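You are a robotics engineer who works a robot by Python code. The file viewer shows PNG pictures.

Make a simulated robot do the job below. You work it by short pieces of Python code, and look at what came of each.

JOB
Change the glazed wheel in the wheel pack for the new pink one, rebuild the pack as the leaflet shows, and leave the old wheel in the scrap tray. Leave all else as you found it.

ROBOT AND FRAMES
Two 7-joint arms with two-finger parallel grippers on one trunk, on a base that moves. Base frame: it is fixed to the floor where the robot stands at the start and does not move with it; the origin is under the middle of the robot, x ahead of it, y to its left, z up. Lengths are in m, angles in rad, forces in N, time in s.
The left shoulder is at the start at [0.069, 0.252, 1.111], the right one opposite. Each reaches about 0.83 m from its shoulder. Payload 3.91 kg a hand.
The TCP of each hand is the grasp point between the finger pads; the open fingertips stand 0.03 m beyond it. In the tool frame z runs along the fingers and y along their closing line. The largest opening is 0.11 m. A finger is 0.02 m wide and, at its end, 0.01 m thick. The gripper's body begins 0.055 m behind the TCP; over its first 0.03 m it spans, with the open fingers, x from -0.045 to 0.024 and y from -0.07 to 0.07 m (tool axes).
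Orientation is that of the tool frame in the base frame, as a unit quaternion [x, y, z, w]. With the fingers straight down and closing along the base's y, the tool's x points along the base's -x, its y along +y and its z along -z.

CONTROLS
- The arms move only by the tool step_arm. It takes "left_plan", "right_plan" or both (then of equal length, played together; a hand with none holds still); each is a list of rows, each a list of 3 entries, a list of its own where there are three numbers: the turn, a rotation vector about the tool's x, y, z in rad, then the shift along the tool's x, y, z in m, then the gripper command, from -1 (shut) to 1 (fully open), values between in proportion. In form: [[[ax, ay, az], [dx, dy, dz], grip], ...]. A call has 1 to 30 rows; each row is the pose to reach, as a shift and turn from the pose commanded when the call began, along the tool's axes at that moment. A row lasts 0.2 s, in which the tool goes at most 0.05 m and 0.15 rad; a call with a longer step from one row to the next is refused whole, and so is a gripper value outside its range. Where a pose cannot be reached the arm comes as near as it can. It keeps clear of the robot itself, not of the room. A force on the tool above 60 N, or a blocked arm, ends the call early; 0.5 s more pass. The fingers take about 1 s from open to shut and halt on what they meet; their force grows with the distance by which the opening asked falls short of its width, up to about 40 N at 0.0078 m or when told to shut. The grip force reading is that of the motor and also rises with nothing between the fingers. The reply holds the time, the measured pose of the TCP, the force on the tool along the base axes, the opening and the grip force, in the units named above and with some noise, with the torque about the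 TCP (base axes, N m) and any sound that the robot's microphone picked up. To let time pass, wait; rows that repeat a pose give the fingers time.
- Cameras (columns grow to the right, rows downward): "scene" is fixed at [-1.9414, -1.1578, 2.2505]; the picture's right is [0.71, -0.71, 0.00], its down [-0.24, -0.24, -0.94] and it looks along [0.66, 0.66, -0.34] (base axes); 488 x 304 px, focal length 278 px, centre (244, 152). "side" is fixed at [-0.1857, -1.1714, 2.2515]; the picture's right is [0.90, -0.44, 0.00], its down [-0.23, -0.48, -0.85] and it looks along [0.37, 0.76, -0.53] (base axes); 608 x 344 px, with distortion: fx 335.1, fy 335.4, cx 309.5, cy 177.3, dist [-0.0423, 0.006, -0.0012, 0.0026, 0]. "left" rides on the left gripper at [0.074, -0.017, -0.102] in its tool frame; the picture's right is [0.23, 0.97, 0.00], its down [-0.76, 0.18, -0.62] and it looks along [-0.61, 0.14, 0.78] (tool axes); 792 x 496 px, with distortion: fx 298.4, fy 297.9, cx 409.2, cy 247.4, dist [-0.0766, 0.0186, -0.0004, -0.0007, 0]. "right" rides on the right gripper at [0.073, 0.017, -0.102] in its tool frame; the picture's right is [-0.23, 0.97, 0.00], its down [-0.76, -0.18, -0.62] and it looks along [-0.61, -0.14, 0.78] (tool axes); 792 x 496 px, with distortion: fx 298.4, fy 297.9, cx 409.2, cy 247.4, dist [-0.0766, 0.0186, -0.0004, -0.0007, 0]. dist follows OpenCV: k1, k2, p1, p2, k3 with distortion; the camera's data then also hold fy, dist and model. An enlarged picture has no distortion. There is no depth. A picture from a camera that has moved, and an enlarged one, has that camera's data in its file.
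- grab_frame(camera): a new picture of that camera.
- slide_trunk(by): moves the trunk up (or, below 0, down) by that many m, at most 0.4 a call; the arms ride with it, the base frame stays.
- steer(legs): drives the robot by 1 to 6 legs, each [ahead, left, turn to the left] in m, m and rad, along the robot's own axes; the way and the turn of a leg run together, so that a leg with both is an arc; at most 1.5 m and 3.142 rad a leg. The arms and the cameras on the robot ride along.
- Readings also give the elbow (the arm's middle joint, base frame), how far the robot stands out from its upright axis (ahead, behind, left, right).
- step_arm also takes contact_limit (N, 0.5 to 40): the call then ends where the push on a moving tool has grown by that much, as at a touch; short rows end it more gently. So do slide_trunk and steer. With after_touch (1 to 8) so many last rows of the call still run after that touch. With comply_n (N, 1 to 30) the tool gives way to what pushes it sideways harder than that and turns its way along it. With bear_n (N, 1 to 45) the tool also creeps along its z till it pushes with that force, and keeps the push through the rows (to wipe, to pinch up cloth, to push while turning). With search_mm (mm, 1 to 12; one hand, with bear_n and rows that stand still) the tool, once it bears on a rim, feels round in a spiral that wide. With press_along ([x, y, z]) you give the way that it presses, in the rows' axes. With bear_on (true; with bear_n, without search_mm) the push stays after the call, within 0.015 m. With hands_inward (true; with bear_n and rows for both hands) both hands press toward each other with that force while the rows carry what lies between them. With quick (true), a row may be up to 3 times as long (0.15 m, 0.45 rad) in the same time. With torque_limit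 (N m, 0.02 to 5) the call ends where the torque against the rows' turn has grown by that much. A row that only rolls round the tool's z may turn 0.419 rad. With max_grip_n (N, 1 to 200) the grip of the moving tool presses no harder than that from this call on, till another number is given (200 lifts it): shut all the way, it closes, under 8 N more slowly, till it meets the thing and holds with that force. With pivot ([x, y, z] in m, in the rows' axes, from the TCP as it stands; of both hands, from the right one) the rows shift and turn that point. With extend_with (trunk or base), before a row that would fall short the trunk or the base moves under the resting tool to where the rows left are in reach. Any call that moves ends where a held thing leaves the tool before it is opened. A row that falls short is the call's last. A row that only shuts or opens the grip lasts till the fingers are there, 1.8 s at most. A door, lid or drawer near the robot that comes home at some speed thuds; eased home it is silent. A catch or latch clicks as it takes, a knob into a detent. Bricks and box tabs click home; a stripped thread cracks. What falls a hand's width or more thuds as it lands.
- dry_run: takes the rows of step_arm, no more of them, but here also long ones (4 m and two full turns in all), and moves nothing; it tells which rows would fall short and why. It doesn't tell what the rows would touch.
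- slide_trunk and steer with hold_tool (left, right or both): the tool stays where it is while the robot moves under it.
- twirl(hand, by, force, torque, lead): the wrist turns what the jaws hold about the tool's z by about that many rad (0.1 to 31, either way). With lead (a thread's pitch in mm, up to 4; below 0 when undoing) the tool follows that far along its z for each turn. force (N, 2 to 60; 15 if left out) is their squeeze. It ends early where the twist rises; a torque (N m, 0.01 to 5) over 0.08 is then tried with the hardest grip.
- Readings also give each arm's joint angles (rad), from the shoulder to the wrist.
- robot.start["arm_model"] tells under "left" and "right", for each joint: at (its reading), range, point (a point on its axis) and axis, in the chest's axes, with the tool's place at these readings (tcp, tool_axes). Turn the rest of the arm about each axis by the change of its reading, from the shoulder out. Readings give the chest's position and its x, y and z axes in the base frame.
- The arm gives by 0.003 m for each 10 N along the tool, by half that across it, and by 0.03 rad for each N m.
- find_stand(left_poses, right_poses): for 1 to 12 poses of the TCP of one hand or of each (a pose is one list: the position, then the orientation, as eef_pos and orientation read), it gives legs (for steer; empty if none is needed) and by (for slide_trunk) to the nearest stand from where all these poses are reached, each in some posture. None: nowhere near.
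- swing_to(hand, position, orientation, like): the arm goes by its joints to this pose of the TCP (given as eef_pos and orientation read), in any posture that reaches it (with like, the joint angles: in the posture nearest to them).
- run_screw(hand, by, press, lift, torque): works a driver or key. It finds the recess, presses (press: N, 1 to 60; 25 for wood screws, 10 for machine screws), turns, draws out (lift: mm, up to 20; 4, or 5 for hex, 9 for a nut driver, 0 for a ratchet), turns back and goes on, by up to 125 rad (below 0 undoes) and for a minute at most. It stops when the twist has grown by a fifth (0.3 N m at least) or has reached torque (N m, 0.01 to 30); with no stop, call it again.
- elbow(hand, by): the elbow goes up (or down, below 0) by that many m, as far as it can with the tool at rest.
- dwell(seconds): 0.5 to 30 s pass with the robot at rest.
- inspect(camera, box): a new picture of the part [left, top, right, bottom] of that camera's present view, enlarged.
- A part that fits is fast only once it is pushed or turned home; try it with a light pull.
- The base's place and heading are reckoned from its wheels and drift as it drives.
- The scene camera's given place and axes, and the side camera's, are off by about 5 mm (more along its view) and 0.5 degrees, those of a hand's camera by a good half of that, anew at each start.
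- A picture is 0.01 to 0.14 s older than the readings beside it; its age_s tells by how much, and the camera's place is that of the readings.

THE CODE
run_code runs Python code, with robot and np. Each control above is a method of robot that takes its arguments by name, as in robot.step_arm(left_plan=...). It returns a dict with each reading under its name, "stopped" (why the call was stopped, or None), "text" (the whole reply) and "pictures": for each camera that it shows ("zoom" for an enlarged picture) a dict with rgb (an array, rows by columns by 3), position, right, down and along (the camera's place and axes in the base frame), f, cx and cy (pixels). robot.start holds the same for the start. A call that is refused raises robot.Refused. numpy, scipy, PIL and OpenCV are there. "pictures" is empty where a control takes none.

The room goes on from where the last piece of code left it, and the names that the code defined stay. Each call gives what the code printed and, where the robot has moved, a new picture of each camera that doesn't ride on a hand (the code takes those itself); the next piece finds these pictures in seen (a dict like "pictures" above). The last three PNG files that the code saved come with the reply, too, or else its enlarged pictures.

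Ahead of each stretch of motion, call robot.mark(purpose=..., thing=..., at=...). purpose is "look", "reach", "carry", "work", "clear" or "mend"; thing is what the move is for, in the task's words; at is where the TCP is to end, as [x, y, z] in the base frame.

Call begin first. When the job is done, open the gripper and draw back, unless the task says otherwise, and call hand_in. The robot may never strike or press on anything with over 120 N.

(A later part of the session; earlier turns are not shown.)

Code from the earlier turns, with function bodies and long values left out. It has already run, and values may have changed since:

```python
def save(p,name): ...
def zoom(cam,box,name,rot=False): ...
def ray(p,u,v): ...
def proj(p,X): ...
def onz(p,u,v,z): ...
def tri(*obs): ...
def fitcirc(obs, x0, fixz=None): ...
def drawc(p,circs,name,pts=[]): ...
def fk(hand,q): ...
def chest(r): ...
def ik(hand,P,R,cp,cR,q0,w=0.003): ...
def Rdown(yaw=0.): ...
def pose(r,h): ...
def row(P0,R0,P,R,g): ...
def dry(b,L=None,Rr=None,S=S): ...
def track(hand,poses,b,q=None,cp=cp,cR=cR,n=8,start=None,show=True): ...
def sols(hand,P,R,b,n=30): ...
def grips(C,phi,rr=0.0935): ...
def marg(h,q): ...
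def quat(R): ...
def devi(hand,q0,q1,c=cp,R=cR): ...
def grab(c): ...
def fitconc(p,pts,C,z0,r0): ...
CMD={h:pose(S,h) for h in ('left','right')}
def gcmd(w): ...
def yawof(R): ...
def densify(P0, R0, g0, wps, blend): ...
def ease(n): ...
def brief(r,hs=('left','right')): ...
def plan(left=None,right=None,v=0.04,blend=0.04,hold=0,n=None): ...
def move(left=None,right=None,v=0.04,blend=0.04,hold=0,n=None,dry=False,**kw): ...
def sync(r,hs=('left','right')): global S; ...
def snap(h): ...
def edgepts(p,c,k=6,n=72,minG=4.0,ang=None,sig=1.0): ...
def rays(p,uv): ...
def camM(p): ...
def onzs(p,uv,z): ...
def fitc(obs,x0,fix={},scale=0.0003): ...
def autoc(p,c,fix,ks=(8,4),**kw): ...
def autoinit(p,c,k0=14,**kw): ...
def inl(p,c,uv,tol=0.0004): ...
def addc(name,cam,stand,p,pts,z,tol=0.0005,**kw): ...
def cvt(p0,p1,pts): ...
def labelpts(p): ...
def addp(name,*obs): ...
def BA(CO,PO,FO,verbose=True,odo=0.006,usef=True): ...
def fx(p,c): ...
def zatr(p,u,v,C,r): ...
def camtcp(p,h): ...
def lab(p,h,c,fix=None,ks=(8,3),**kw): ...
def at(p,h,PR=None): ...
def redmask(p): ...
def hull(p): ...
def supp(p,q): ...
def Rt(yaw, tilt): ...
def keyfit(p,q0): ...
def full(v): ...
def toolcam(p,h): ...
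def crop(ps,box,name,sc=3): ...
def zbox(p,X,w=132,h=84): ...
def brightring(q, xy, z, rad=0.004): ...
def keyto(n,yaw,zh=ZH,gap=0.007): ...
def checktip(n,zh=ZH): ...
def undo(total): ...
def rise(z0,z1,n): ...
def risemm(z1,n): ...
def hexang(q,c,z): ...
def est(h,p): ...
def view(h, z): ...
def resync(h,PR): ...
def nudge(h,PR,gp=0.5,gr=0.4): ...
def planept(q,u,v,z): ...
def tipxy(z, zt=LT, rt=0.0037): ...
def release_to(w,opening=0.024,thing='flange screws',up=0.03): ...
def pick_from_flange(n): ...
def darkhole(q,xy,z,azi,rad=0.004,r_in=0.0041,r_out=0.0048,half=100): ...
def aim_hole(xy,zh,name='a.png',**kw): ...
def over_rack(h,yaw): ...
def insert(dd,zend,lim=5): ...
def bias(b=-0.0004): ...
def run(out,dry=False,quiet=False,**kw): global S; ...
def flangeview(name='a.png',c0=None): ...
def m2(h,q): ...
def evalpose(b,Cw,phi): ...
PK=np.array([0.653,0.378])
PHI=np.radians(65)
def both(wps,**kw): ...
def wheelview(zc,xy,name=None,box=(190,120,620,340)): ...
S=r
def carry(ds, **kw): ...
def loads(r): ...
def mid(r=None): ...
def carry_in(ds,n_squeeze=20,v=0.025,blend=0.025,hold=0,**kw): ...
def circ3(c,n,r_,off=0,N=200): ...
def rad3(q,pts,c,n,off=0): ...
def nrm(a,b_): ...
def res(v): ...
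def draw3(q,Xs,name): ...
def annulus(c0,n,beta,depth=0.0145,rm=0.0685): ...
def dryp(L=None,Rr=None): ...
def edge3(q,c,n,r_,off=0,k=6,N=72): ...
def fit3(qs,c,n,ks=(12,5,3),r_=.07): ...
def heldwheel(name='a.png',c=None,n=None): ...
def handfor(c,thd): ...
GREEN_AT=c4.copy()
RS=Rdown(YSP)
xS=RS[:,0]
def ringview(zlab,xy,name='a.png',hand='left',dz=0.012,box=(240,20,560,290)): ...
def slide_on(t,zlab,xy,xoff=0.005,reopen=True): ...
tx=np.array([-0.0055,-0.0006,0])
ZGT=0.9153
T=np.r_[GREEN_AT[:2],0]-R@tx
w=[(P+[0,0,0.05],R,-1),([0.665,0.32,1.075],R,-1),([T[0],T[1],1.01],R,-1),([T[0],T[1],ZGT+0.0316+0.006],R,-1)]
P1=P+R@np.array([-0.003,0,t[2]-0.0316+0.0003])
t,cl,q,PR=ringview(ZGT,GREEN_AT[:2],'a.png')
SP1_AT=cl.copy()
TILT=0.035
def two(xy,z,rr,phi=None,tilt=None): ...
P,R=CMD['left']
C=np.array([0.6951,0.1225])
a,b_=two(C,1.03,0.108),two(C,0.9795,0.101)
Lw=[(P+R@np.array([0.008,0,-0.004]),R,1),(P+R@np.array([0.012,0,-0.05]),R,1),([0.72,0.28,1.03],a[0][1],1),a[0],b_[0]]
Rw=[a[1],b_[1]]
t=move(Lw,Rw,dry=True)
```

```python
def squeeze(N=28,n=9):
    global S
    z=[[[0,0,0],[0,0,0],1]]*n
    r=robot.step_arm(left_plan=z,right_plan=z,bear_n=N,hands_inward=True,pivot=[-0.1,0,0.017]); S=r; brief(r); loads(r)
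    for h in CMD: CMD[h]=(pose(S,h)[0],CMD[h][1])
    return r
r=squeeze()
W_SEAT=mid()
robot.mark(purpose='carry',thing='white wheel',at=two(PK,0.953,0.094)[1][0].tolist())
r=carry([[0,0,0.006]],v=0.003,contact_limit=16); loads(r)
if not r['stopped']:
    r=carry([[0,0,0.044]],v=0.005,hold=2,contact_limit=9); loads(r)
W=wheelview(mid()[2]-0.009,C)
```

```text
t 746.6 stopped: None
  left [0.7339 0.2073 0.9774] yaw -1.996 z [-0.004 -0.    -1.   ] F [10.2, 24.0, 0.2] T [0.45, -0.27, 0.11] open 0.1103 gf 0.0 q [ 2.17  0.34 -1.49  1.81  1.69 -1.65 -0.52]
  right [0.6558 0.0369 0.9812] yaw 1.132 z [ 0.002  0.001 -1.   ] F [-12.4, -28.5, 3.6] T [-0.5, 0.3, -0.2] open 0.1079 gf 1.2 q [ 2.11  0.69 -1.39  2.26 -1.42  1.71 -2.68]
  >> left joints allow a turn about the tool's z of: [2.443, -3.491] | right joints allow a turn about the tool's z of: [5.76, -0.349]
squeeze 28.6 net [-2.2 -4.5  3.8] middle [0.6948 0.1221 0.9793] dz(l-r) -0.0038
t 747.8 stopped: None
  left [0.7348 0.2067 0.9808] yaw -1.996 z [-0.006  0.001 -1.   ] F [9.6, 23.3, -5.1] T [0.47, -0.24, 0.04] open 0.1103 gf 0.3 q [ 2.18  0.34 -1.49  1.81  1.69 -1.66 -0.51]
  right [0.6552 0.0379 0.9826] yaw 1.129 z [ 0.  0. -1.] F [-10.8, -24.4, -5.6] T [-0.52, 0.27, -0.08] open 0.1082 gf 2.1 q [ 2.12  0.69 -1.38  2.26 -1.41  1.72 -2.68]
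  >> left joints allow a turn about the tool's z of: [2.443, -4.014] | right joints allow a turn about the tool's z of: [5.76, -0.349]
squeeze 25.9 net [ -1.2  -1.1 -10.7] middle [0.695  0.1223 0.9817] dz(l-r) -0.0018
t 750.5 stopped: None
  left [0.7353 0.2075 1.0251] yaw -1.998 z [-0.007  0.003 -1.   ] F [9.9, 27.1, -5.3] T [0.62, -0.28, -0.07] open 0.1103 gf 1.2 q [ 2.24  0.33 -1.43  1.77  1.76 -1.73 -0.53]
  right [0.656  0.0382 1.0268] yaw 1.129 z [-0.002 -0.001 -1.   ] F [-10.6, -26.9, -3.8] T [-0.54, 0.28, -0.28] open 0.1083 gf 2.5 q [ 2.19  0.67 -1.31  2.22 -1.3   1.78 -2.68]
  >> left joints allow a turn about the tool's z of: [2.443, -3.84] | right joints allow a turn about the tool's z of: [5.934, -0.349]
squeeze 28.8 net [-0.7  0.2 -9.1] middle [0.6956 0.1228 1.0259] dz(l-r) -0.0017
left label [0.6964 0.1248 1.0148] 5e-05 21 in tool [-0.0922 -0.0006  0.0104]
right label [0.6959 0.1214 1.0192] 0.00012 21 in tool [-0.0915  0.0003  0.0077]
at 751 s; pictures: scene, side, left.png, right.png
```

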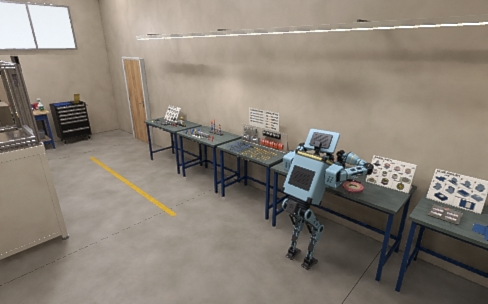

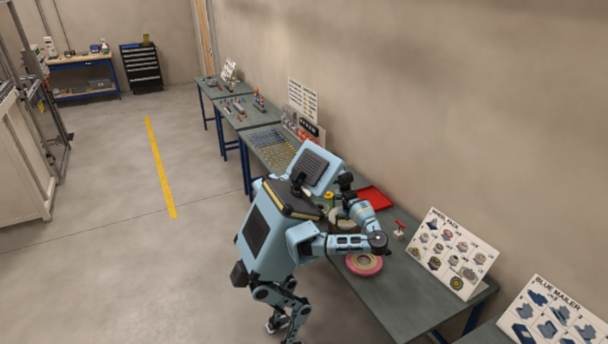

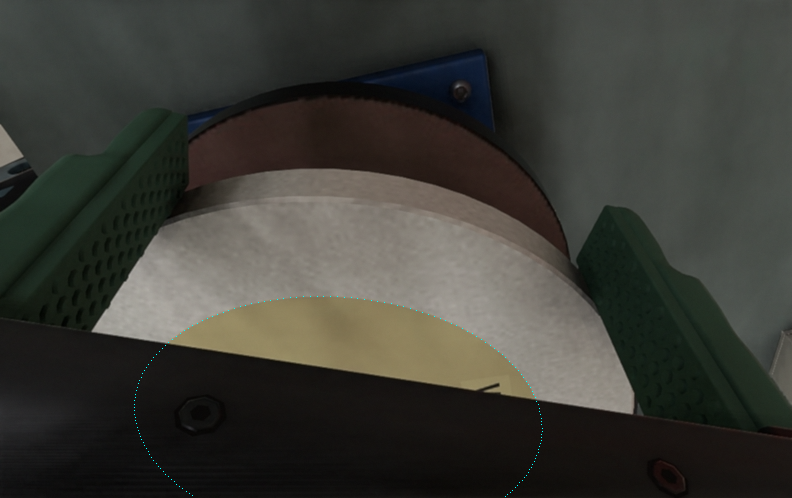

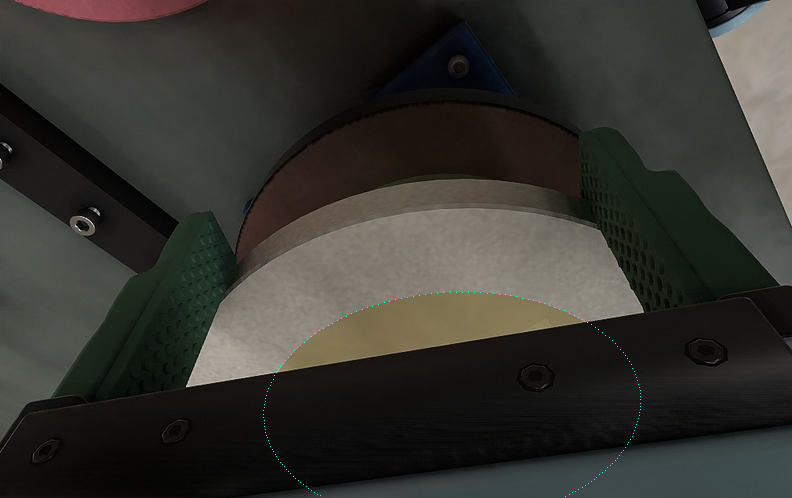

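```python
W_WHITE_REF=W; W_UP=mid()
def sq(r):
    o=np.array([np.cos(PHI),np.sin(PHI),0]); Fl,Fr=np.array(r['left_force']),np.array(r['right_force']); return (Fl-Fr)@o/2,-(Fl+Fr)[2]
def slowcarry(ds,v=0.007,seg=10,want=28,blend=0.015):
    out=plan([(CMD['left'][0]+np.array(d),None,1) for d in ds],[(CMD['right'][0]+np.array(d),None,1) for d in ds],v=v,blend=blend)
    t=run(out,dry=True)
    if 'every row' not in t: return False
    o=np.array([np.cos(PHI),np.sin(PHI),0]); extra=0.; n=len(out['left'])
    for i0 in range(0,n,seg):
        sg={h:[(P+(-1 if h=='left' else 1)*extra*o,R,g) for P,R,g in oo[i0:i0+seg]] for h,oo in out.items()}
        r=run(sg,quiet=True); s_,w_=sq(r); Pl,Pr=pose(r,'left')[0],pose(r,'right')[0]
        print('mid',mid(r),'squeeze %.1f weight %.1f dz %.4f'%(s_,w_,Pl[2]-Pr[2]),'T',r['left_torque'][2],r['right_torque'][2],[l for l in r['text'].split('\n') if 'heard' in l or 'reach' in l],r['stopped'])
        if r['stopped'] or w_<5 or s_<15: return False
        if abs(s_-want)>3: extra+=float(np.clip((want-s_)*0.00012,-0.001,0.001))
    return True
m=mid(); D=np.r_[SP1_AT[:2]-m[:2],0]
ok=slowcarry([[0,0,1.083-m[2]],D*0.3+[0,0,1.083-m[2]]])
W=wheelview(mid()[2]-0.009,mid()[:2])
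```

```text
every row is in reach
mid [0.6938 0.1316 1.0813] squeeze 28.4 weight 10.0 dz -0.0013 T 0.05 -0.27 [] None
mid [0.6846 0.1967 1.0842] squeeze 31.2 weight 11.3 dz -0.0007 T -0.02 -0.25 [] None
mid [0.6832 0.2002 1.0837] squeeze 29.1 weight 10.1 dz -0.0020 T 0.0 -0.22 [] None
left label [0.6839 0.2021 1.0723] 4e-05 21 in tool [-0.0921 -0.0007  0.0103]
right label [0.6825 0.1981 1.0764] 0.00012 21 in tool [-0.0914  0.0002  0.0077]
at 756 s; pictures: scene, side, left.png, right.png
```

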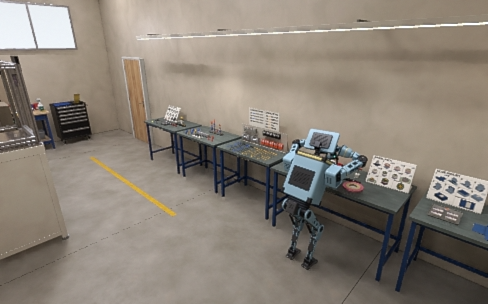

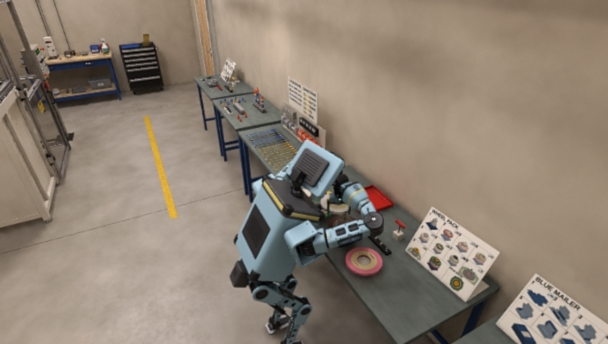

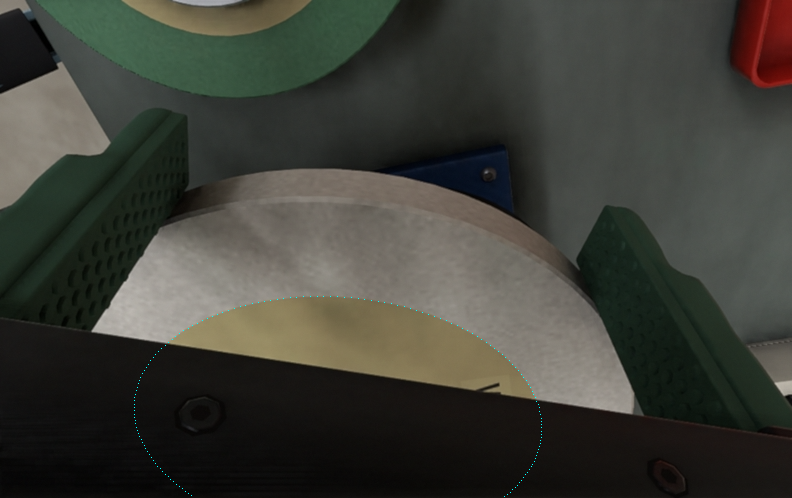

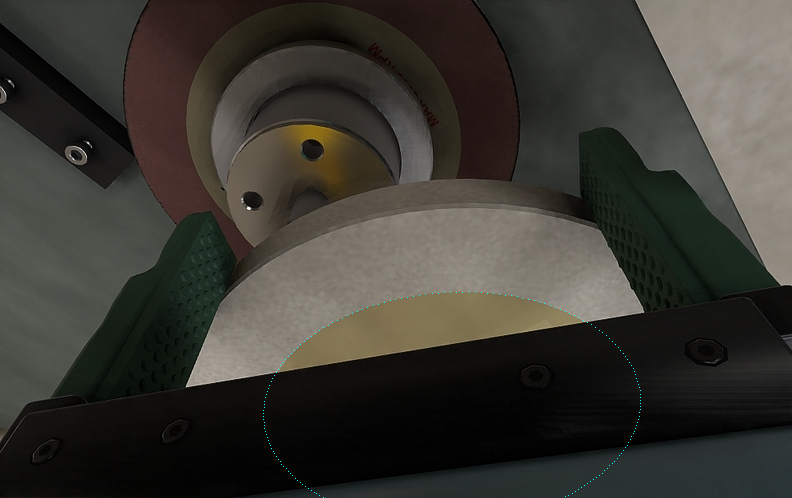

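```python
m=mid(); T=np.r_[SP1_AT[:2],0]-np.r_[m[:2],0]
ok=slowcarry([T*0.4,T*0.8+[0,0,1.02-m[2]],T+[0,0,0.975-m[2]],T+[0,0,0.958-m[2]]],v=0.008,seg=12)
W=wheelview(mid()[2]-0.009,mid()[:2])
```

```text
every row is in reach
mid [0.6695 0.2827 1.0728] squeeze 27.9 weight 10.3 dz -0.0004 T 0.08 -0.32 [] None
mid [0.6581 0.3519 1.0072] squeeze 26.5 weight 9.6 dz -0.0001 T 0.08 -0.24 [] None
mid [0.6543 0.3772 0.9582] squeeze 28.4 weight 9.2 dz -0.0020 T 0.1 -0.22 [] None
left label [0.6553 0.3784 0.9473] 4e-05 21 in tool [-0.092  -0.0007  0.0103]
right label [0.6542 0.3756 0.9513] 0.00013 20 in tool [-0.0914  0.0003  0.0077]
at 764 s; pictures: scene, side, left.png, right.png
```

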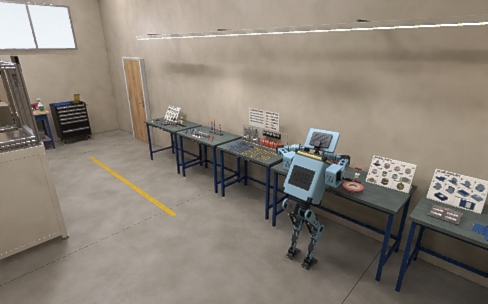

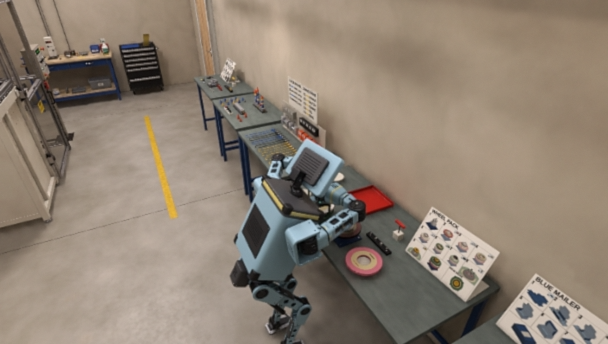

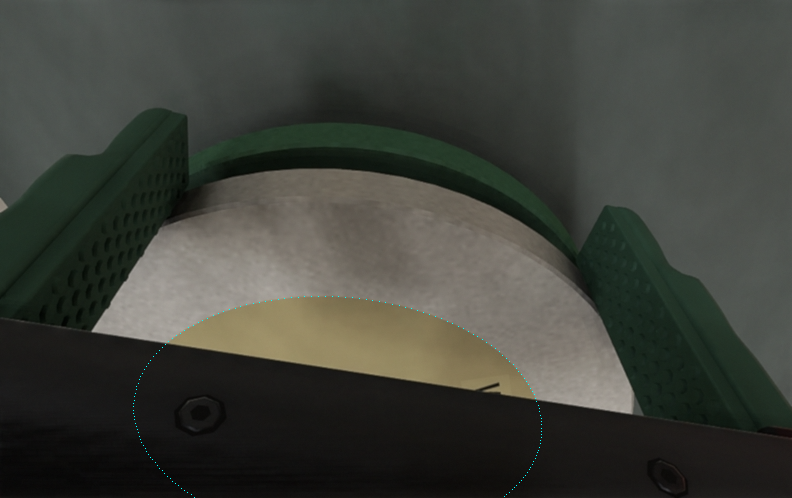

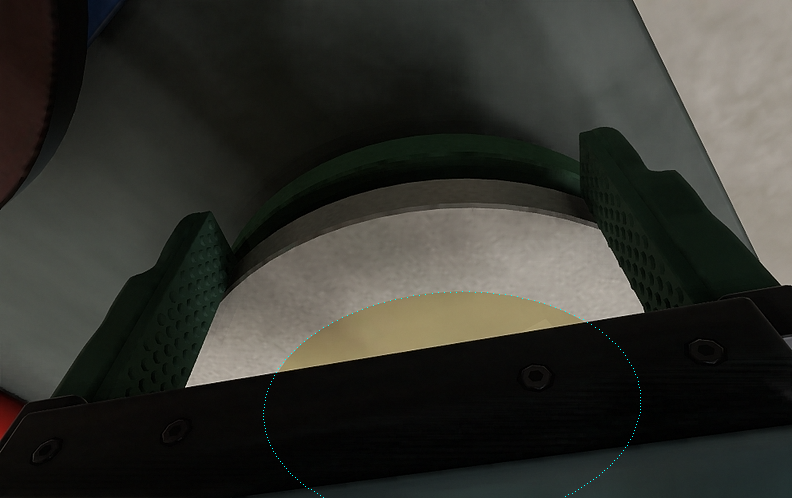

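```python
def setdown(dz):
    r=carry([[0,0,-dz]],v=0.002,hold=2,quiet=True); s_,w_=sq(r); print('mid',mid(),'squeeze %.1f weight %.1f'%(s_,w_))
    for i in range(4):
        if w_<2.5: break
        r=carry([[0,0,-float(np.clip(w_*0.00015,0.0006,0.0015))]],n=1,hold=2,quiet=True); s_,w_=sq(r); print('mid',mid(),'squeeze %.1f weight %.1f'%(s_,w_))
    return w_<2.5
def letgo(gap=0.012):
    o=np.array([np.cos(PHI),np.sin(PHI),0])
    r=move([(CMD['left'][0]+gap*o,None,1)],[(CMD['right'][0]-gap*o,None,1)],v=0.004)
    for h in CMD: CMD[h]=(pose(r,h)[0],CMD[h][1])
    return r
if setdown(0.007):
    WHITE_AT=mid()
    robot.mark(purpose='clear',thing='white wheel',at=(CMD['right'][0]+[0,-0.01,0.1]).tolist())
    r=letgo(); W=wheelview(0.9435,WHITE_AT[:2])
```

```text
mid [0.6544 0.3777 0.9542] squeeze 29.4 weight -3.8
t 766.7 stopped: None
  left [0.6932 0.4651 0.9547] yaw -2.007 z [-0.016 -0.027 -1.   ] F [-0.4, -1.0, 0.2] T [-0.03, 0.03, -0.01] open 0.1103 gf 0.1 q [ 2.11  1.16 -1.51  2.2   1.67 -1.62 -0.96]
  right [0.612  0.2885 0.954 ] yaw 1.134 z [ 0.013  0.032 -0.999] F [0.4, 0.3, -0.5] T [-0.02, -0.02, 0.01] open 0.1077 gf 0.1 q [ 2.17 -0.09 -1.55  1.82 -1.5   1.53 -2.37]
  >> left joints allow a turn about the tool's z of: [1.92, -3.84] | right joints allow a turn about the tool's z of: [5.411, -0.524]
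left label [0.6542 0.3788 0.9429] 4e-05 22 in tool [-0.0943  0.0006  0.0142]
right label [0.6555 0.3767 0.9437] 5e-05 19 in tool [-0.0975 -0.0022  0.0138]
at 767 s; pictures: scene, side, left.png, right.png
```

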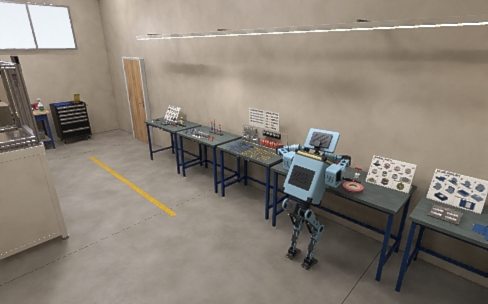

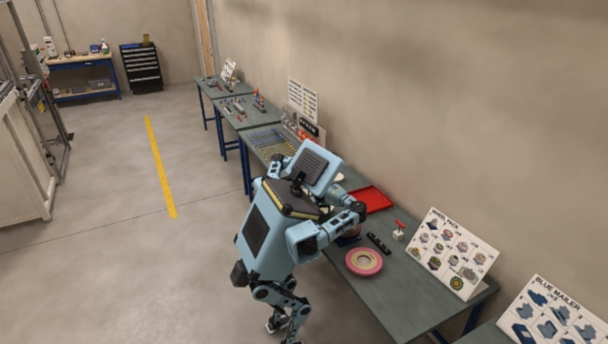

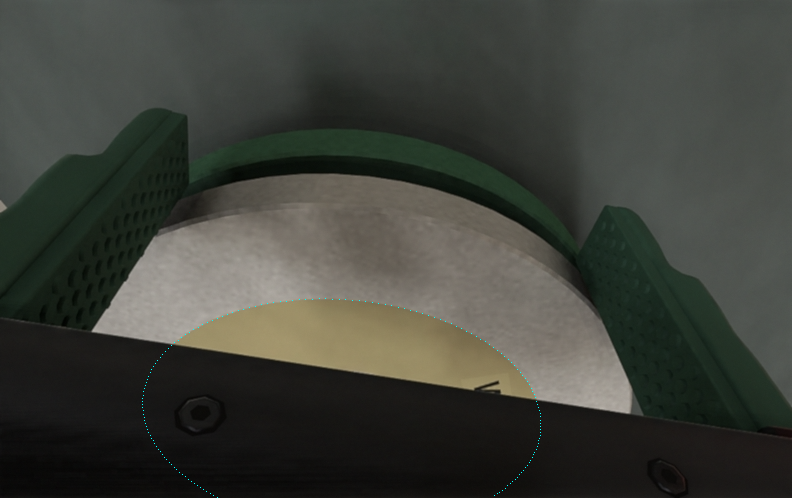

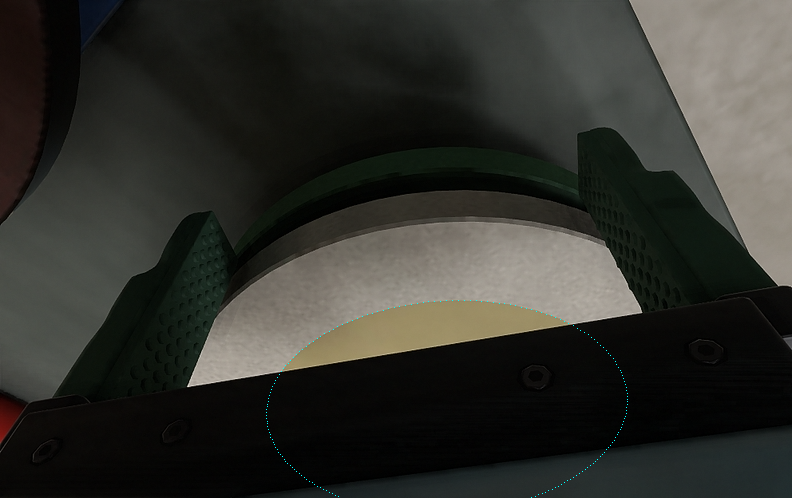

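```python
o=np.array([np.cos(PHI),np.sin(PHI),0]); Pl,Pr=CMD['left'][0],CMD['right'][0]
Lw=[(Pl+0.005*o+[0,0,0.012],None,1),(Pl+0.008*o+[0,0,0.06],None,1)]
Rw=[(Pr-0.005*o+[0,0,0.012],None,1),(Pr-0.008*o+[0,0,0.06],None,1)]
ROBS=(np.array([0.645,-0.01,1.085]),Rt(PHI,0.35),1)
Lw+=[([0.70,0.40,1.05],RS,1),([0.70,0.28,1.06],RS,1),([*(C+0.028*xS[:2]),1.05],RS,1),([*(C+0.026*xS[:2]),0.995],RS,1)]
Rw+=[([0.60,0.24,1.085],Rdown(PHI),1),([0.61,0.08,1.095],Rdown(PHI),1),ROBS]
out=plan(Lw,Rw,v=0.035,blend=0.015)
# let the right hand finish early so the left one finds the pack free
outR=plan(None,Rw,n=int(len(out['left'])*0.75),blend=0.015)['right']; out['right']=outR+[outR[-1]]*(len(out['left'])-len(outR))
print(min(np.linalg.norm(a[0]-b_[0]) for a,b_ in zip(out['left'],out['right'])),max(np.linalg.norm(a[0]-b_[0]) for a,b_ in zip(outR[1:],outR[:-1])))
robot.mark(purpose='reach',thing='spacer',at=[*(C+0.005*xS[:2]),0.976])
t=run(out,dry=True)
if 'every row' in t:
    r=run(out); t,cl,q,PR=ringview(.9415,C); save(snap('right'),'b.png')
```

```text
0.17478375536227655 0.04047577878581385
every row is in reach
t 770.4 stopped: None
  left [0.697  0.1477 0.9939] yaw -1.559 z [-0.006  0.003 -1.   ] F [0.2, 0.8, 1.2] T [0.0, 0.02, 0.02] open 0.1103 gf 0.0 q [ 2.31  0.18 -1.57  1.79  1.8  -1.56  0.05]
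  right [ 0.6461 -0.0092  1.0867] yaw 1.133 z [ 0.151  0.306 -0.94 ] F [0.3, 0.2, -0.8] T [0.01, -0.01, 0.01] open 0.1077 gf 0.0 q [ 2.19  1.   -1.07  2.34 -1.2   1.61 -2.85]
  >> left joints allow a turn about the tool's z of: [2.967, -3.316] | right joints allow a turn about the tool's z of: [5.934, -0.175]
label [0.6951 0.1237 0.9416] 7e-05 47 in tool [-0.0253 -0.0014  0.0528]
at 770 s; pictures: scene, side, a.png, b.png
```

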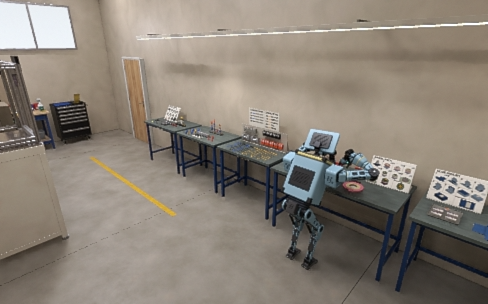

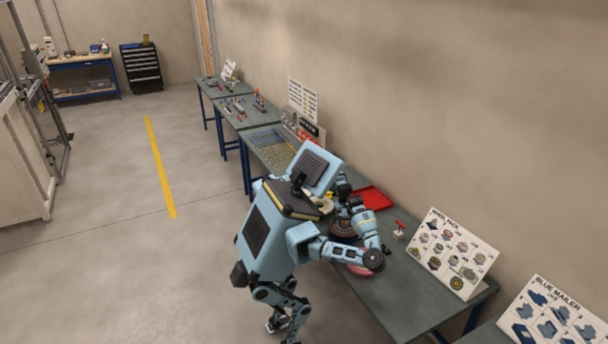

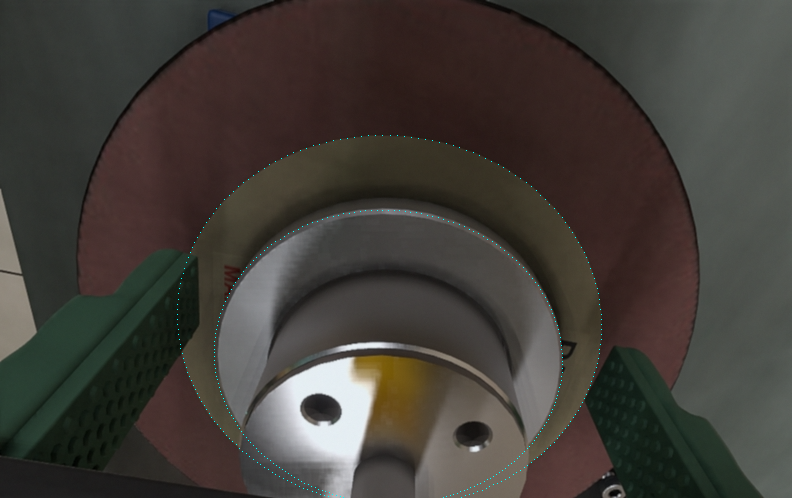

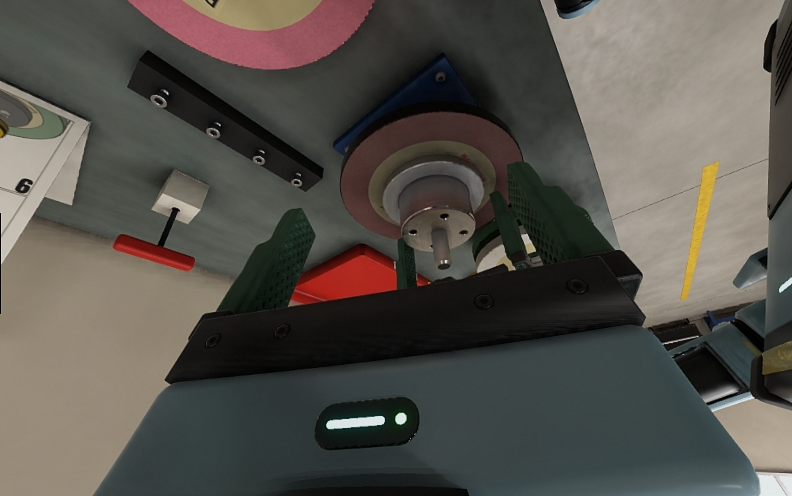

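```python
P,R=CMD['left']; P1=P+R@np.array([t[0]+0.026,t[1]+0.0005,0]); dz=t[2]-0.0345
r=move([(P1+[0,0,-0.004],R,1),(P1+[0,0,-dz],R,1)],v=0.004,blend=0.002,contact_limit=4)
t,cl,q,PR=ringview(.9415,C); snap('right'); zoom('right',[380,200,540,300],'b.png')
```

```text
t 772.5 stopped: stopped in row 7 (left hand): the force on the tool changed by as much as was asked; the commanded pose now lies on the row's line, as far along as the tool got
  left [0.6966 0.1496 0.9792] yaw -1.557 z [-0.003 -0.    -1.   ] F [-0.1, 0.7, 0.7] T [-0.01, 0.02, 0.01] open 0.1103 gf 0.1 q [ 2.28  0.18 -1.59  1.81  1.77 -1.54  0.06]
  >> left joints allow a turn about the tool's z of: [2.967, -3.316] | stopped in row 7 (left hand): the force on the tool changed by as much as was asked; the commanded pose now lies on the row's line, as far along as the tool got
label [0.695  0.1238 0.942 ] 5e-05 37 in tool [-0.0262 -0.001   0.0365]
at 772 s; pictures: scene, side, a.png, b.png
```

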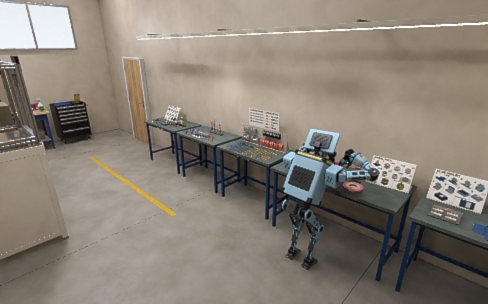

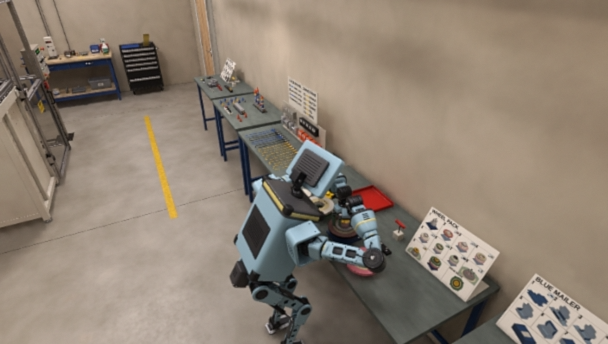

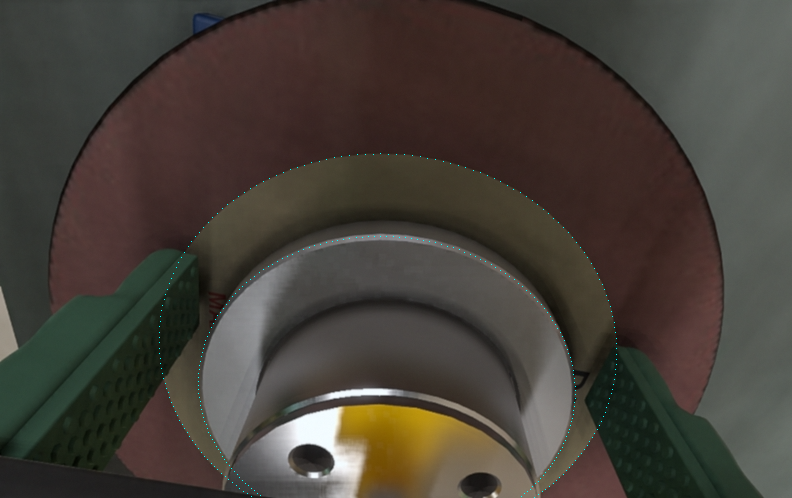

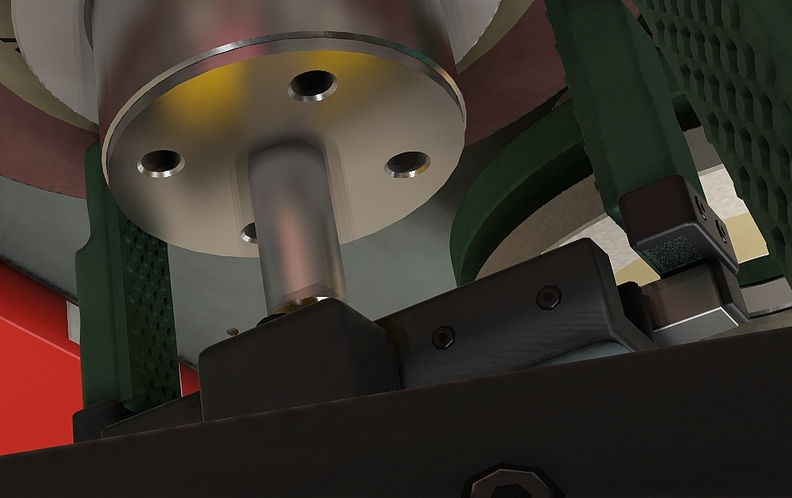

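```python
P,R=CMD['left']; P1=P+R@np.array([t[0]+0.004,t[1]+0.0006,-0.0007])
r=move([(P+R@np.array([-0.003,t[1]+0.0006,-0.0007]),R,1),(P1,R,1)],v=0.003,blend=0.001,contact_limit=7)
P,R=CMD['left']
r=move([(P+[0,0,-0.0035],R,1)],v=0.001,contact_limit=5)
t,cl,q,PR=ringview(.9415,C); snap('right'); zoom('right',[380,200,540,300],'b.png')
```

```text
t 774.8 stopped: None
  left [0.6962 0.1274 0.978 ] yaw -1.557 z [-0.     0.003 -1.   ] F [0.4, 0.6, 0.0] T [-0.01, 0.0, 0.04] open 0.1103 gf 0.0 q [ 2.28  0.11 -1.58  1.75  1.77 -1.55  0.07]
  >> left joints allow a turn about the tool's z of: [2.967, -3.316]
t 776.6 stopped: stopped in row 6 (left hand): the force on the tool changed by as much as was asked; the commanded pose now lies on the row's line, as far along as the tool got
  left [0.6955 0.1261 0.9777] yaw -1.559 z [-0.003  0.003 -1.   ] F [-0.5, -0.1, 0.2] T [-0.02, -0.03, 0.01] open 0.1103 gf 0.0 q [ 2.28  0.11 -1.58  1.75  1.77 -1.55  0.07]
  >> left joints allow a turn about the tool's z of: [2.967, -3.316] | stopped in row 6 (left hand): the force on the tool changed by as much as was asked; the commanded pose now lies on the row's line, as far along as the tool got
label [0.6952 0.1237 0.9417] 5e-05 41 in tool [-0.0034 -0.0001  0.0367]
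at 777 s; pictures: scene, side, a.png, b.png
```

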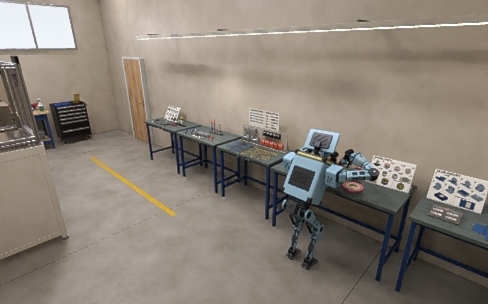

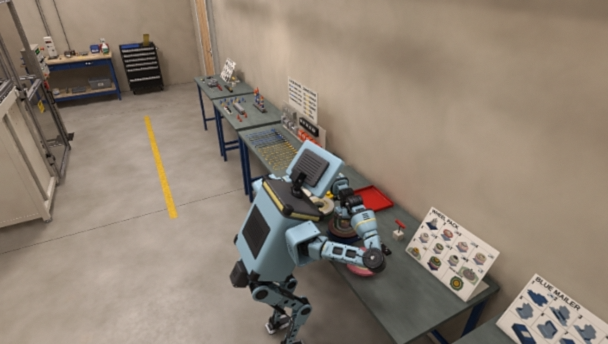

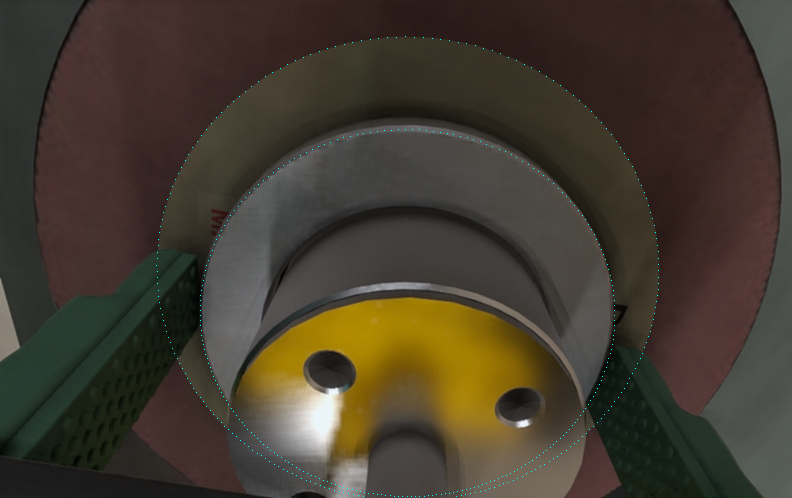

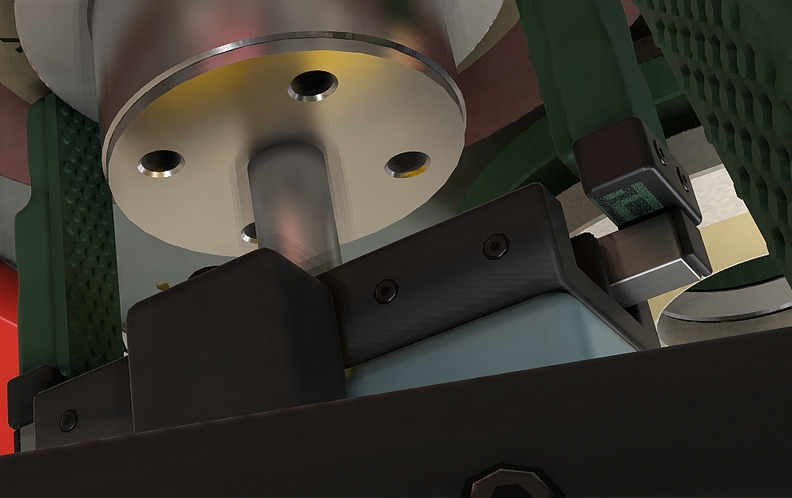

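```python
P,R=CMD['left']
r=move([(P,R,-1)],n=1,hold=2,max_grip_n=200)
SP2_SEAT=(P.copy(),R.copy())
robot.mark(purpose='carry',thing='spacer',at=[*PK,0.98])
r=move([(P+[0,0,0.059],R,-1)],v=0.005,contact_limit=10)
t,cl,q,PR=ringview(.9415,C,'a.png'); SP2_REF=(t,q,PR); snap('right'); zoom('right',[370,160,530,290],'b.png')
```

```text
t 777.5 stopped: None
  left [0.6955 0.1261 0.9777] yaw -1.559 z [-0.003  0.003 -1.   ] F [0.5, -0.7, 0.7] T [-0.02, -0.04, 0.0] open 0.1091 gf 40.4 q [ 2.28  0.11 -1.58  1.75  1.77 -1.55  0.07]
  >> left joints allow a turn about the tool's z of: [2.967, -3.316]
t 780.6 stopped: None
  left [0.695  0.1269 1.0352] yaw -1.559 z [-0.003  0.003 -1.   ] F [0.2, -0.4, -0.9] T [-0.02, -0.02, -0.03] open 0.1091 gf 39.7 q [ 2.35  0.11 -1.49  1.7   1.85 -1.64  0.05]
  >> left joints allow a turn about the tool's z of: [2.967, -3.316]
label [0.6949 0.1228 0.9402] 6e-05 40 in tool [-0.0044  0.0006  0.0956]
at 781 s; pictures: scene, side, a.png, b.png
```

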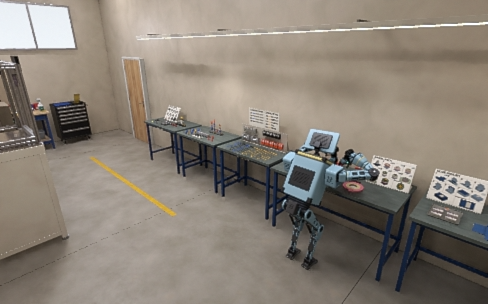

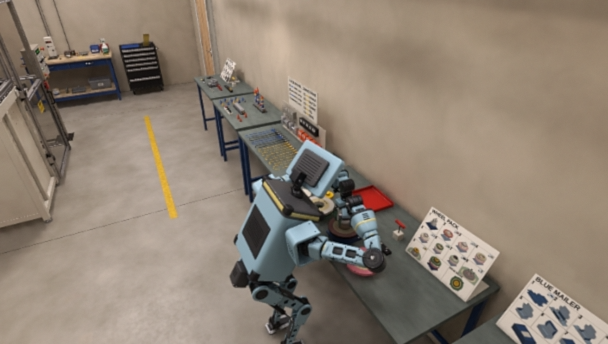

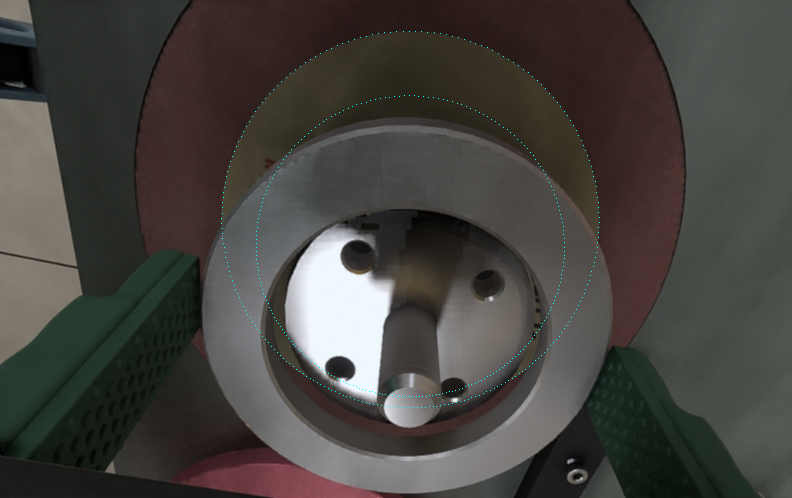

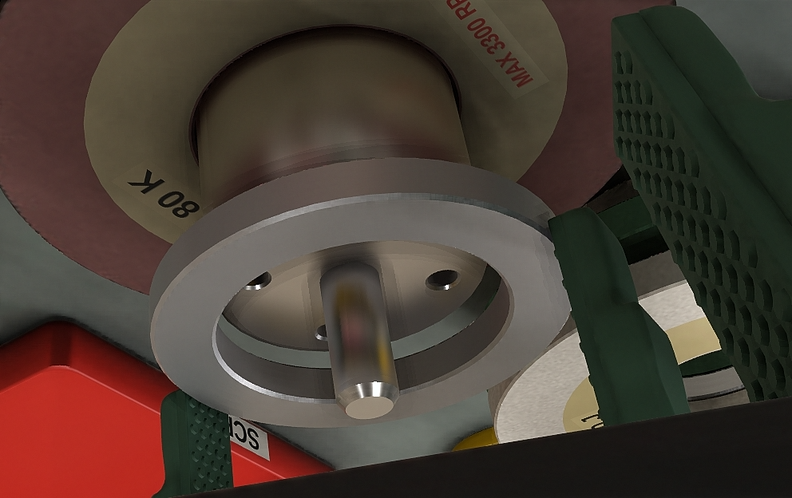

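```python
P,R=CMD['left']; tx=np.array([-0.0036,-0.0002,0]); ZWT=0.9433; WHITE_XY=np.array([0.6546,0.378])
T=np.r_[WHITE_XY,0]-R@tx
w=[(P+[0,0,0.052],R,-1),([0.665,0.32,1.08],R,-1),([T[0],T[1],1.03],R,-1),([T[0],T[1],ZWT+0.0367+0.006],R,-1)]
t=move(w,dry=True)
def put_ring(t,hold_z,name='b.png',zl=None,xy=None,tx=tx):
    P,R=CMD['left']; P1=P+R@np.array([t[0]-tx[0]-0.0005,t[1]-tx[1],t[2]-hold_z+0.0005])
    r=move([(P1,R,-1)],v=0.002,hold=1)
    robot.mark(purpose='clear',thing='spacer',at=(P1+R@np.array([0.02,0,-0.04])).tolist())
    r=move([(P1,R,1)],n=1,hold=1,quiet=True)
    r=move([(P1+R@np.array([0.017,0,-0.001]),R,1)],v=0.005)
    return ringview(zl,xy,name)
if 'every row' in t:
    r=move(w,v=0.025,blend=0.025)
    t,cl,q,PR=ringview(ZWT,WHITE_XY,'a.png')
    if abs(t[2]-0.0427)<0.004 and np.hypot(t[0]-tx[0],t[1]-tx[1])<0.005: t,cl,q,PR=put_ring(t,0.0367,zl=ZWT,xy=WHITE_XY)
```

```text
every row is in reach
t 784.4 stopped: None
  left [0.655  0.3814 0.9843] yaw -1.559 z [-0.003  0.003 -1.   ] F [0.9, 0.3, -1.1] T [-0.01, 0.02, -0.01] open 0.1091 gf 40.0 q [ 2.22  0.94 -1.47  2.32  1.78 -1.67 -0.16]
  >> left joints allow a turn about the tool's z of: [2.793, -3.142]
label [0.6536 0.3784 0.9428] 6e-05 47 in tool [-0.0036 -0.0014  0.042 ]
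t 785.5 stopped: None
  left [0.6543 0.3809 0.9806] yaw -1.559 z [-0.003  0.003 -1.   ] F [-0.2, -0.3, -1.3] T [0.05, 0.02, -0.02] open 0.1091 gf 40.1 q [ 2.21  0.94 -1.47  2.33  1.76 -1.66 -0.16]
  >> left joints allow a turn about the tool's z of: [2.793, -3.142]
t 787.6 stopped: None
  left [0.6544 0.3967 0.9815] yaw -1.559 z [-0.003  0.003 -1.   ] F [0.3, -0.3, 0.2] T [-0.02, 0.03, -0.04] open 0.1101 gf 0.0 q [ 2.2   0.99 -1.46  2.34  1.76 -1.67 -0.2 ]
  >> left joints allow a turn about the tool's z of: [2.793, -3.142]
label [0.6537 0.3783 0.9437] 6e-05 44 in tool [-0.0189 -0.0008  0.0372]
at 788 s; pictures: scene, side, a.png, b.png
```

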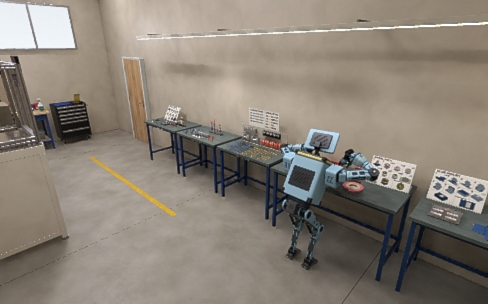

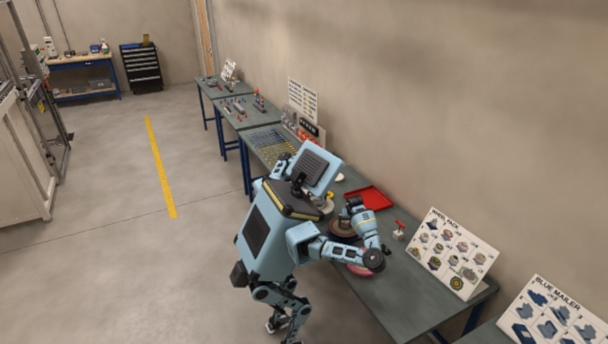

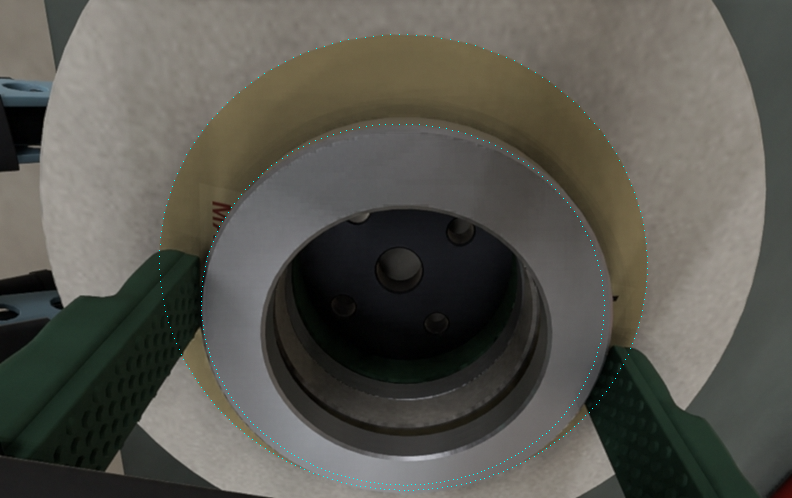

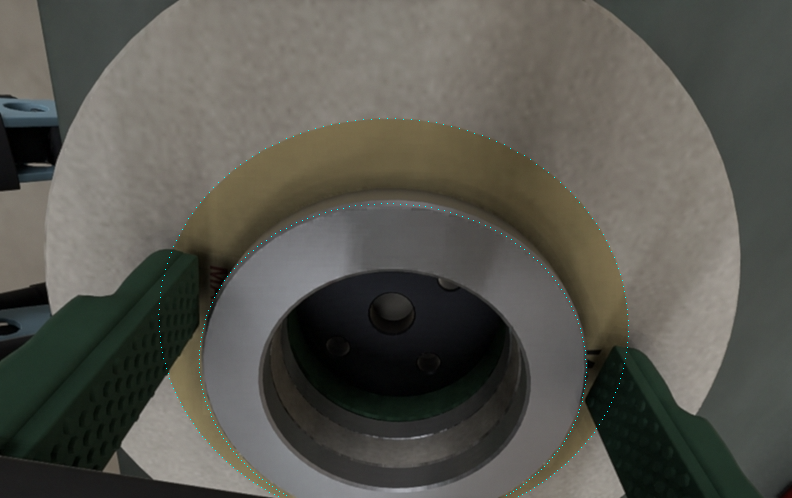

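```python
SP2_AT=cl.copy(); nudge('left',PR,0.6,0.4); nudge('right',pose(S,'right'),0.6,0.4)
P,R=CMD['left']
def reach_wheel(xy,zg,Lpre,Rpre,zhi=1.02):
    a,b_=two(xy,zhi,0.108),two(xy,zg,0.101)
    Lw=Lpre+[a[0],b_[0]]; Rw=Rpre+[a[1],b_[1]]
    t=move(Lw,Rw,dry=True)
    if 'every row' in t: return move(Lw,Rw,v=0.03,blend=0.015)
robot.mark(purpose='reach',thing='glazed wheel',at=two(C,0.9515,0.094)[1][0].tolist())
r=reach_wheel(C,0.9515,[(P+R@np.array([0.003,0,-0.04]),R,1),([0.72,0.29,1.03],two(C,1,1)[0][1],1)],[])
W=wheelview(.9415,C)
```

```text
every row is in reach
t 790.6 stopped: None
  left [0.7371 0.2145 0.9517] yaw -2.010 z [-0.016 -0.027 -1.   ] F [-0.5, -0.3, 0.0] T [0.01, 0.01, -0.01] open 0.1101 gf 0.1 q [ 2.13  0.38 -1.52  1.83  1.65 -1.6  -0.55]
  right [0.6518 0.0304 0.9518] yaw 1.134 z [ 0.015  0.036 -0.999] F [1.0, -0.2, 0.0] T [-0.01, -0.01, 0.02] open 0.1077 gf 0.2 q [ 2.02  0.74 -1.38  2.32 -1.52  1.68 -2.7 ]
  >> left joints allow a turn about the tool's z of: [2.443, -3.491] | right joints allow a turn about the tool's z of: [5.585, -0.175]
left label [0.6946 0.1235 0.9407] 4e-05 19 in tool [-0.1006  0.0009  0.014 ]
right label [0.6948 0.1214 0.9439] 7e-05 17 in tool [-0.0991 -0.0005  0.0115]
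at 791 s; pictures: scene, side, left.png, right.png
```

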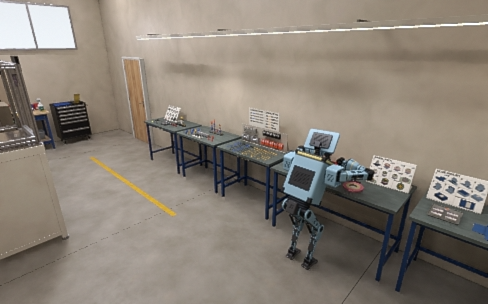

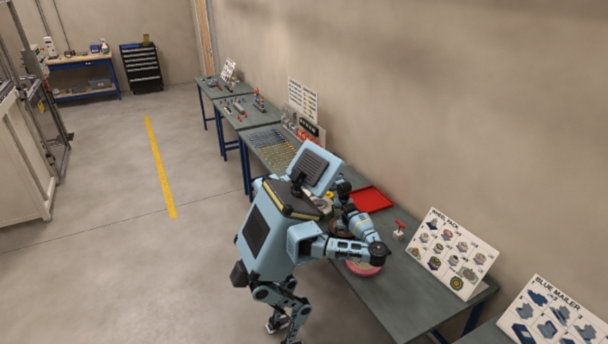

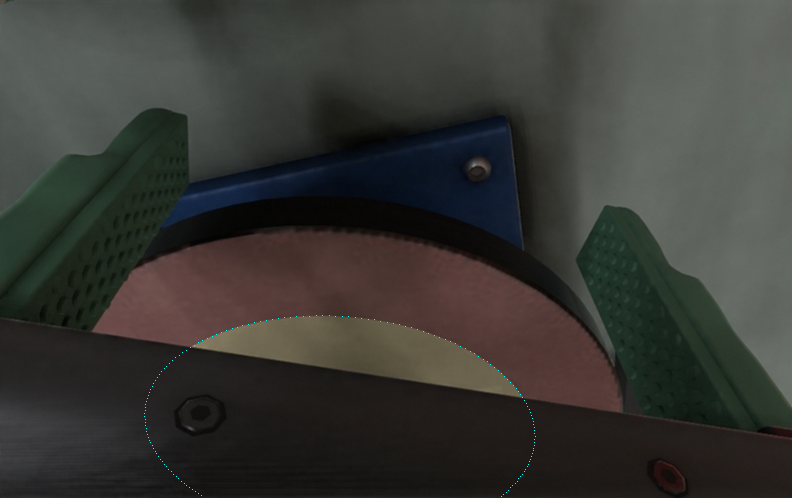

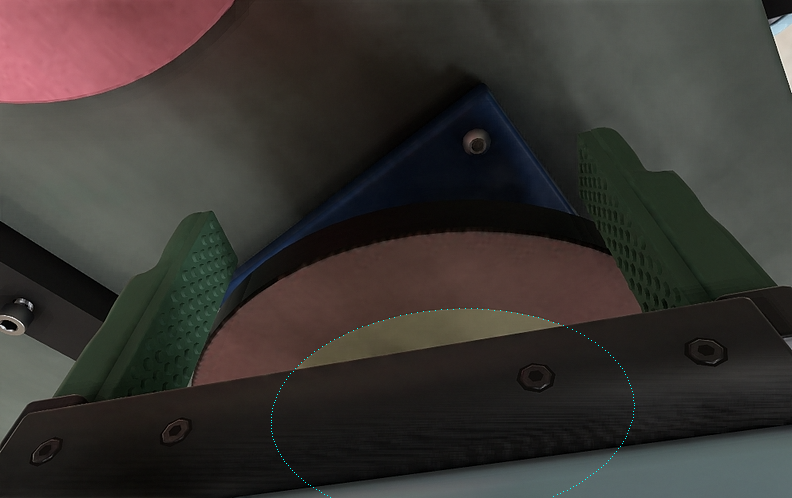

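```python
r=squeeze(); GL_SEAT=mid(); W0=wheelview(.9415,C)
robot.mark(purpose='carry',thing='glazed wheel',at=two(PK,0.981,0.094)[1][0].tolist())
ok=slowcarry([[0,0,0.078]],v=0.005,seg=6)
W=wheelview(mid()[2]-0.009,C)
```

```text
t 792.6 stopped: None
  left [0.7348 0.2072 0.9524] yaw -2.003 z [-0.003 -0.002 -1.   ] F [10.0, 23.7, 0.3] T [0.54, -0.23, -0.06] open 0.1101 gf 0.0 q [ 2.13  0.34 -1.53  1.82  1.64 -1.62 -0.52]
  right [0.6554 0.0379 0.9517] yaw 1.133 z [-0.001  0.002 -1.   ] F [-14.2, -28.0, 3.7] T [-0.57, 0.24, 0.0] open 0.1081 gf 2.0 q [ 2.02  0.69 -1.39  2.28 -1.51  1.71 -2.69]
  >> left joints allow a turn about the tool's z of: [2.443, -3.491] | right joints allow a turn about the tool's z of: [5.585, -0.175]
squeeze 28.5 net [-4.2 -4.3  4. ] middle [0.6951 0.1225 0.9521] dz(l-r) 0.0007
left label [0.6956 0.1242 0.9414] 3e-05 23 in tool [-0.092  -0.0007  0.0118]
right label [0.6952 0.1216 0.9428] 4e-05 20 in tool [-0.093   0.0001  0.0085]
every row is in reach
mid [0.6956 0.1218 0.9723] squeeze 27.3 weight 12.5 dz 0.0019 T -0.07 -0.1 [] None
mid [0.696  0.1228 1.0012] squeeze 28.9 weight 13.0 dz 0.0026 T -0.04 -0.07 [] None
mid [0.6959 0.123  1.0257] squeeze 28.9 weight 9.2 dz 0.0015 T -0.04 -0.08 [] None
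left label [0.6969 0.1242 1.0152] 3e-05 22 in tool [-0.0919 -0.0007  0.0116]
right label [0.6965 0.1225 1.0167] 3e-05 21 in tool [-0.0929  0.      0.0084]
at 797 s; pictures: scene, side, left.png, right.png
```

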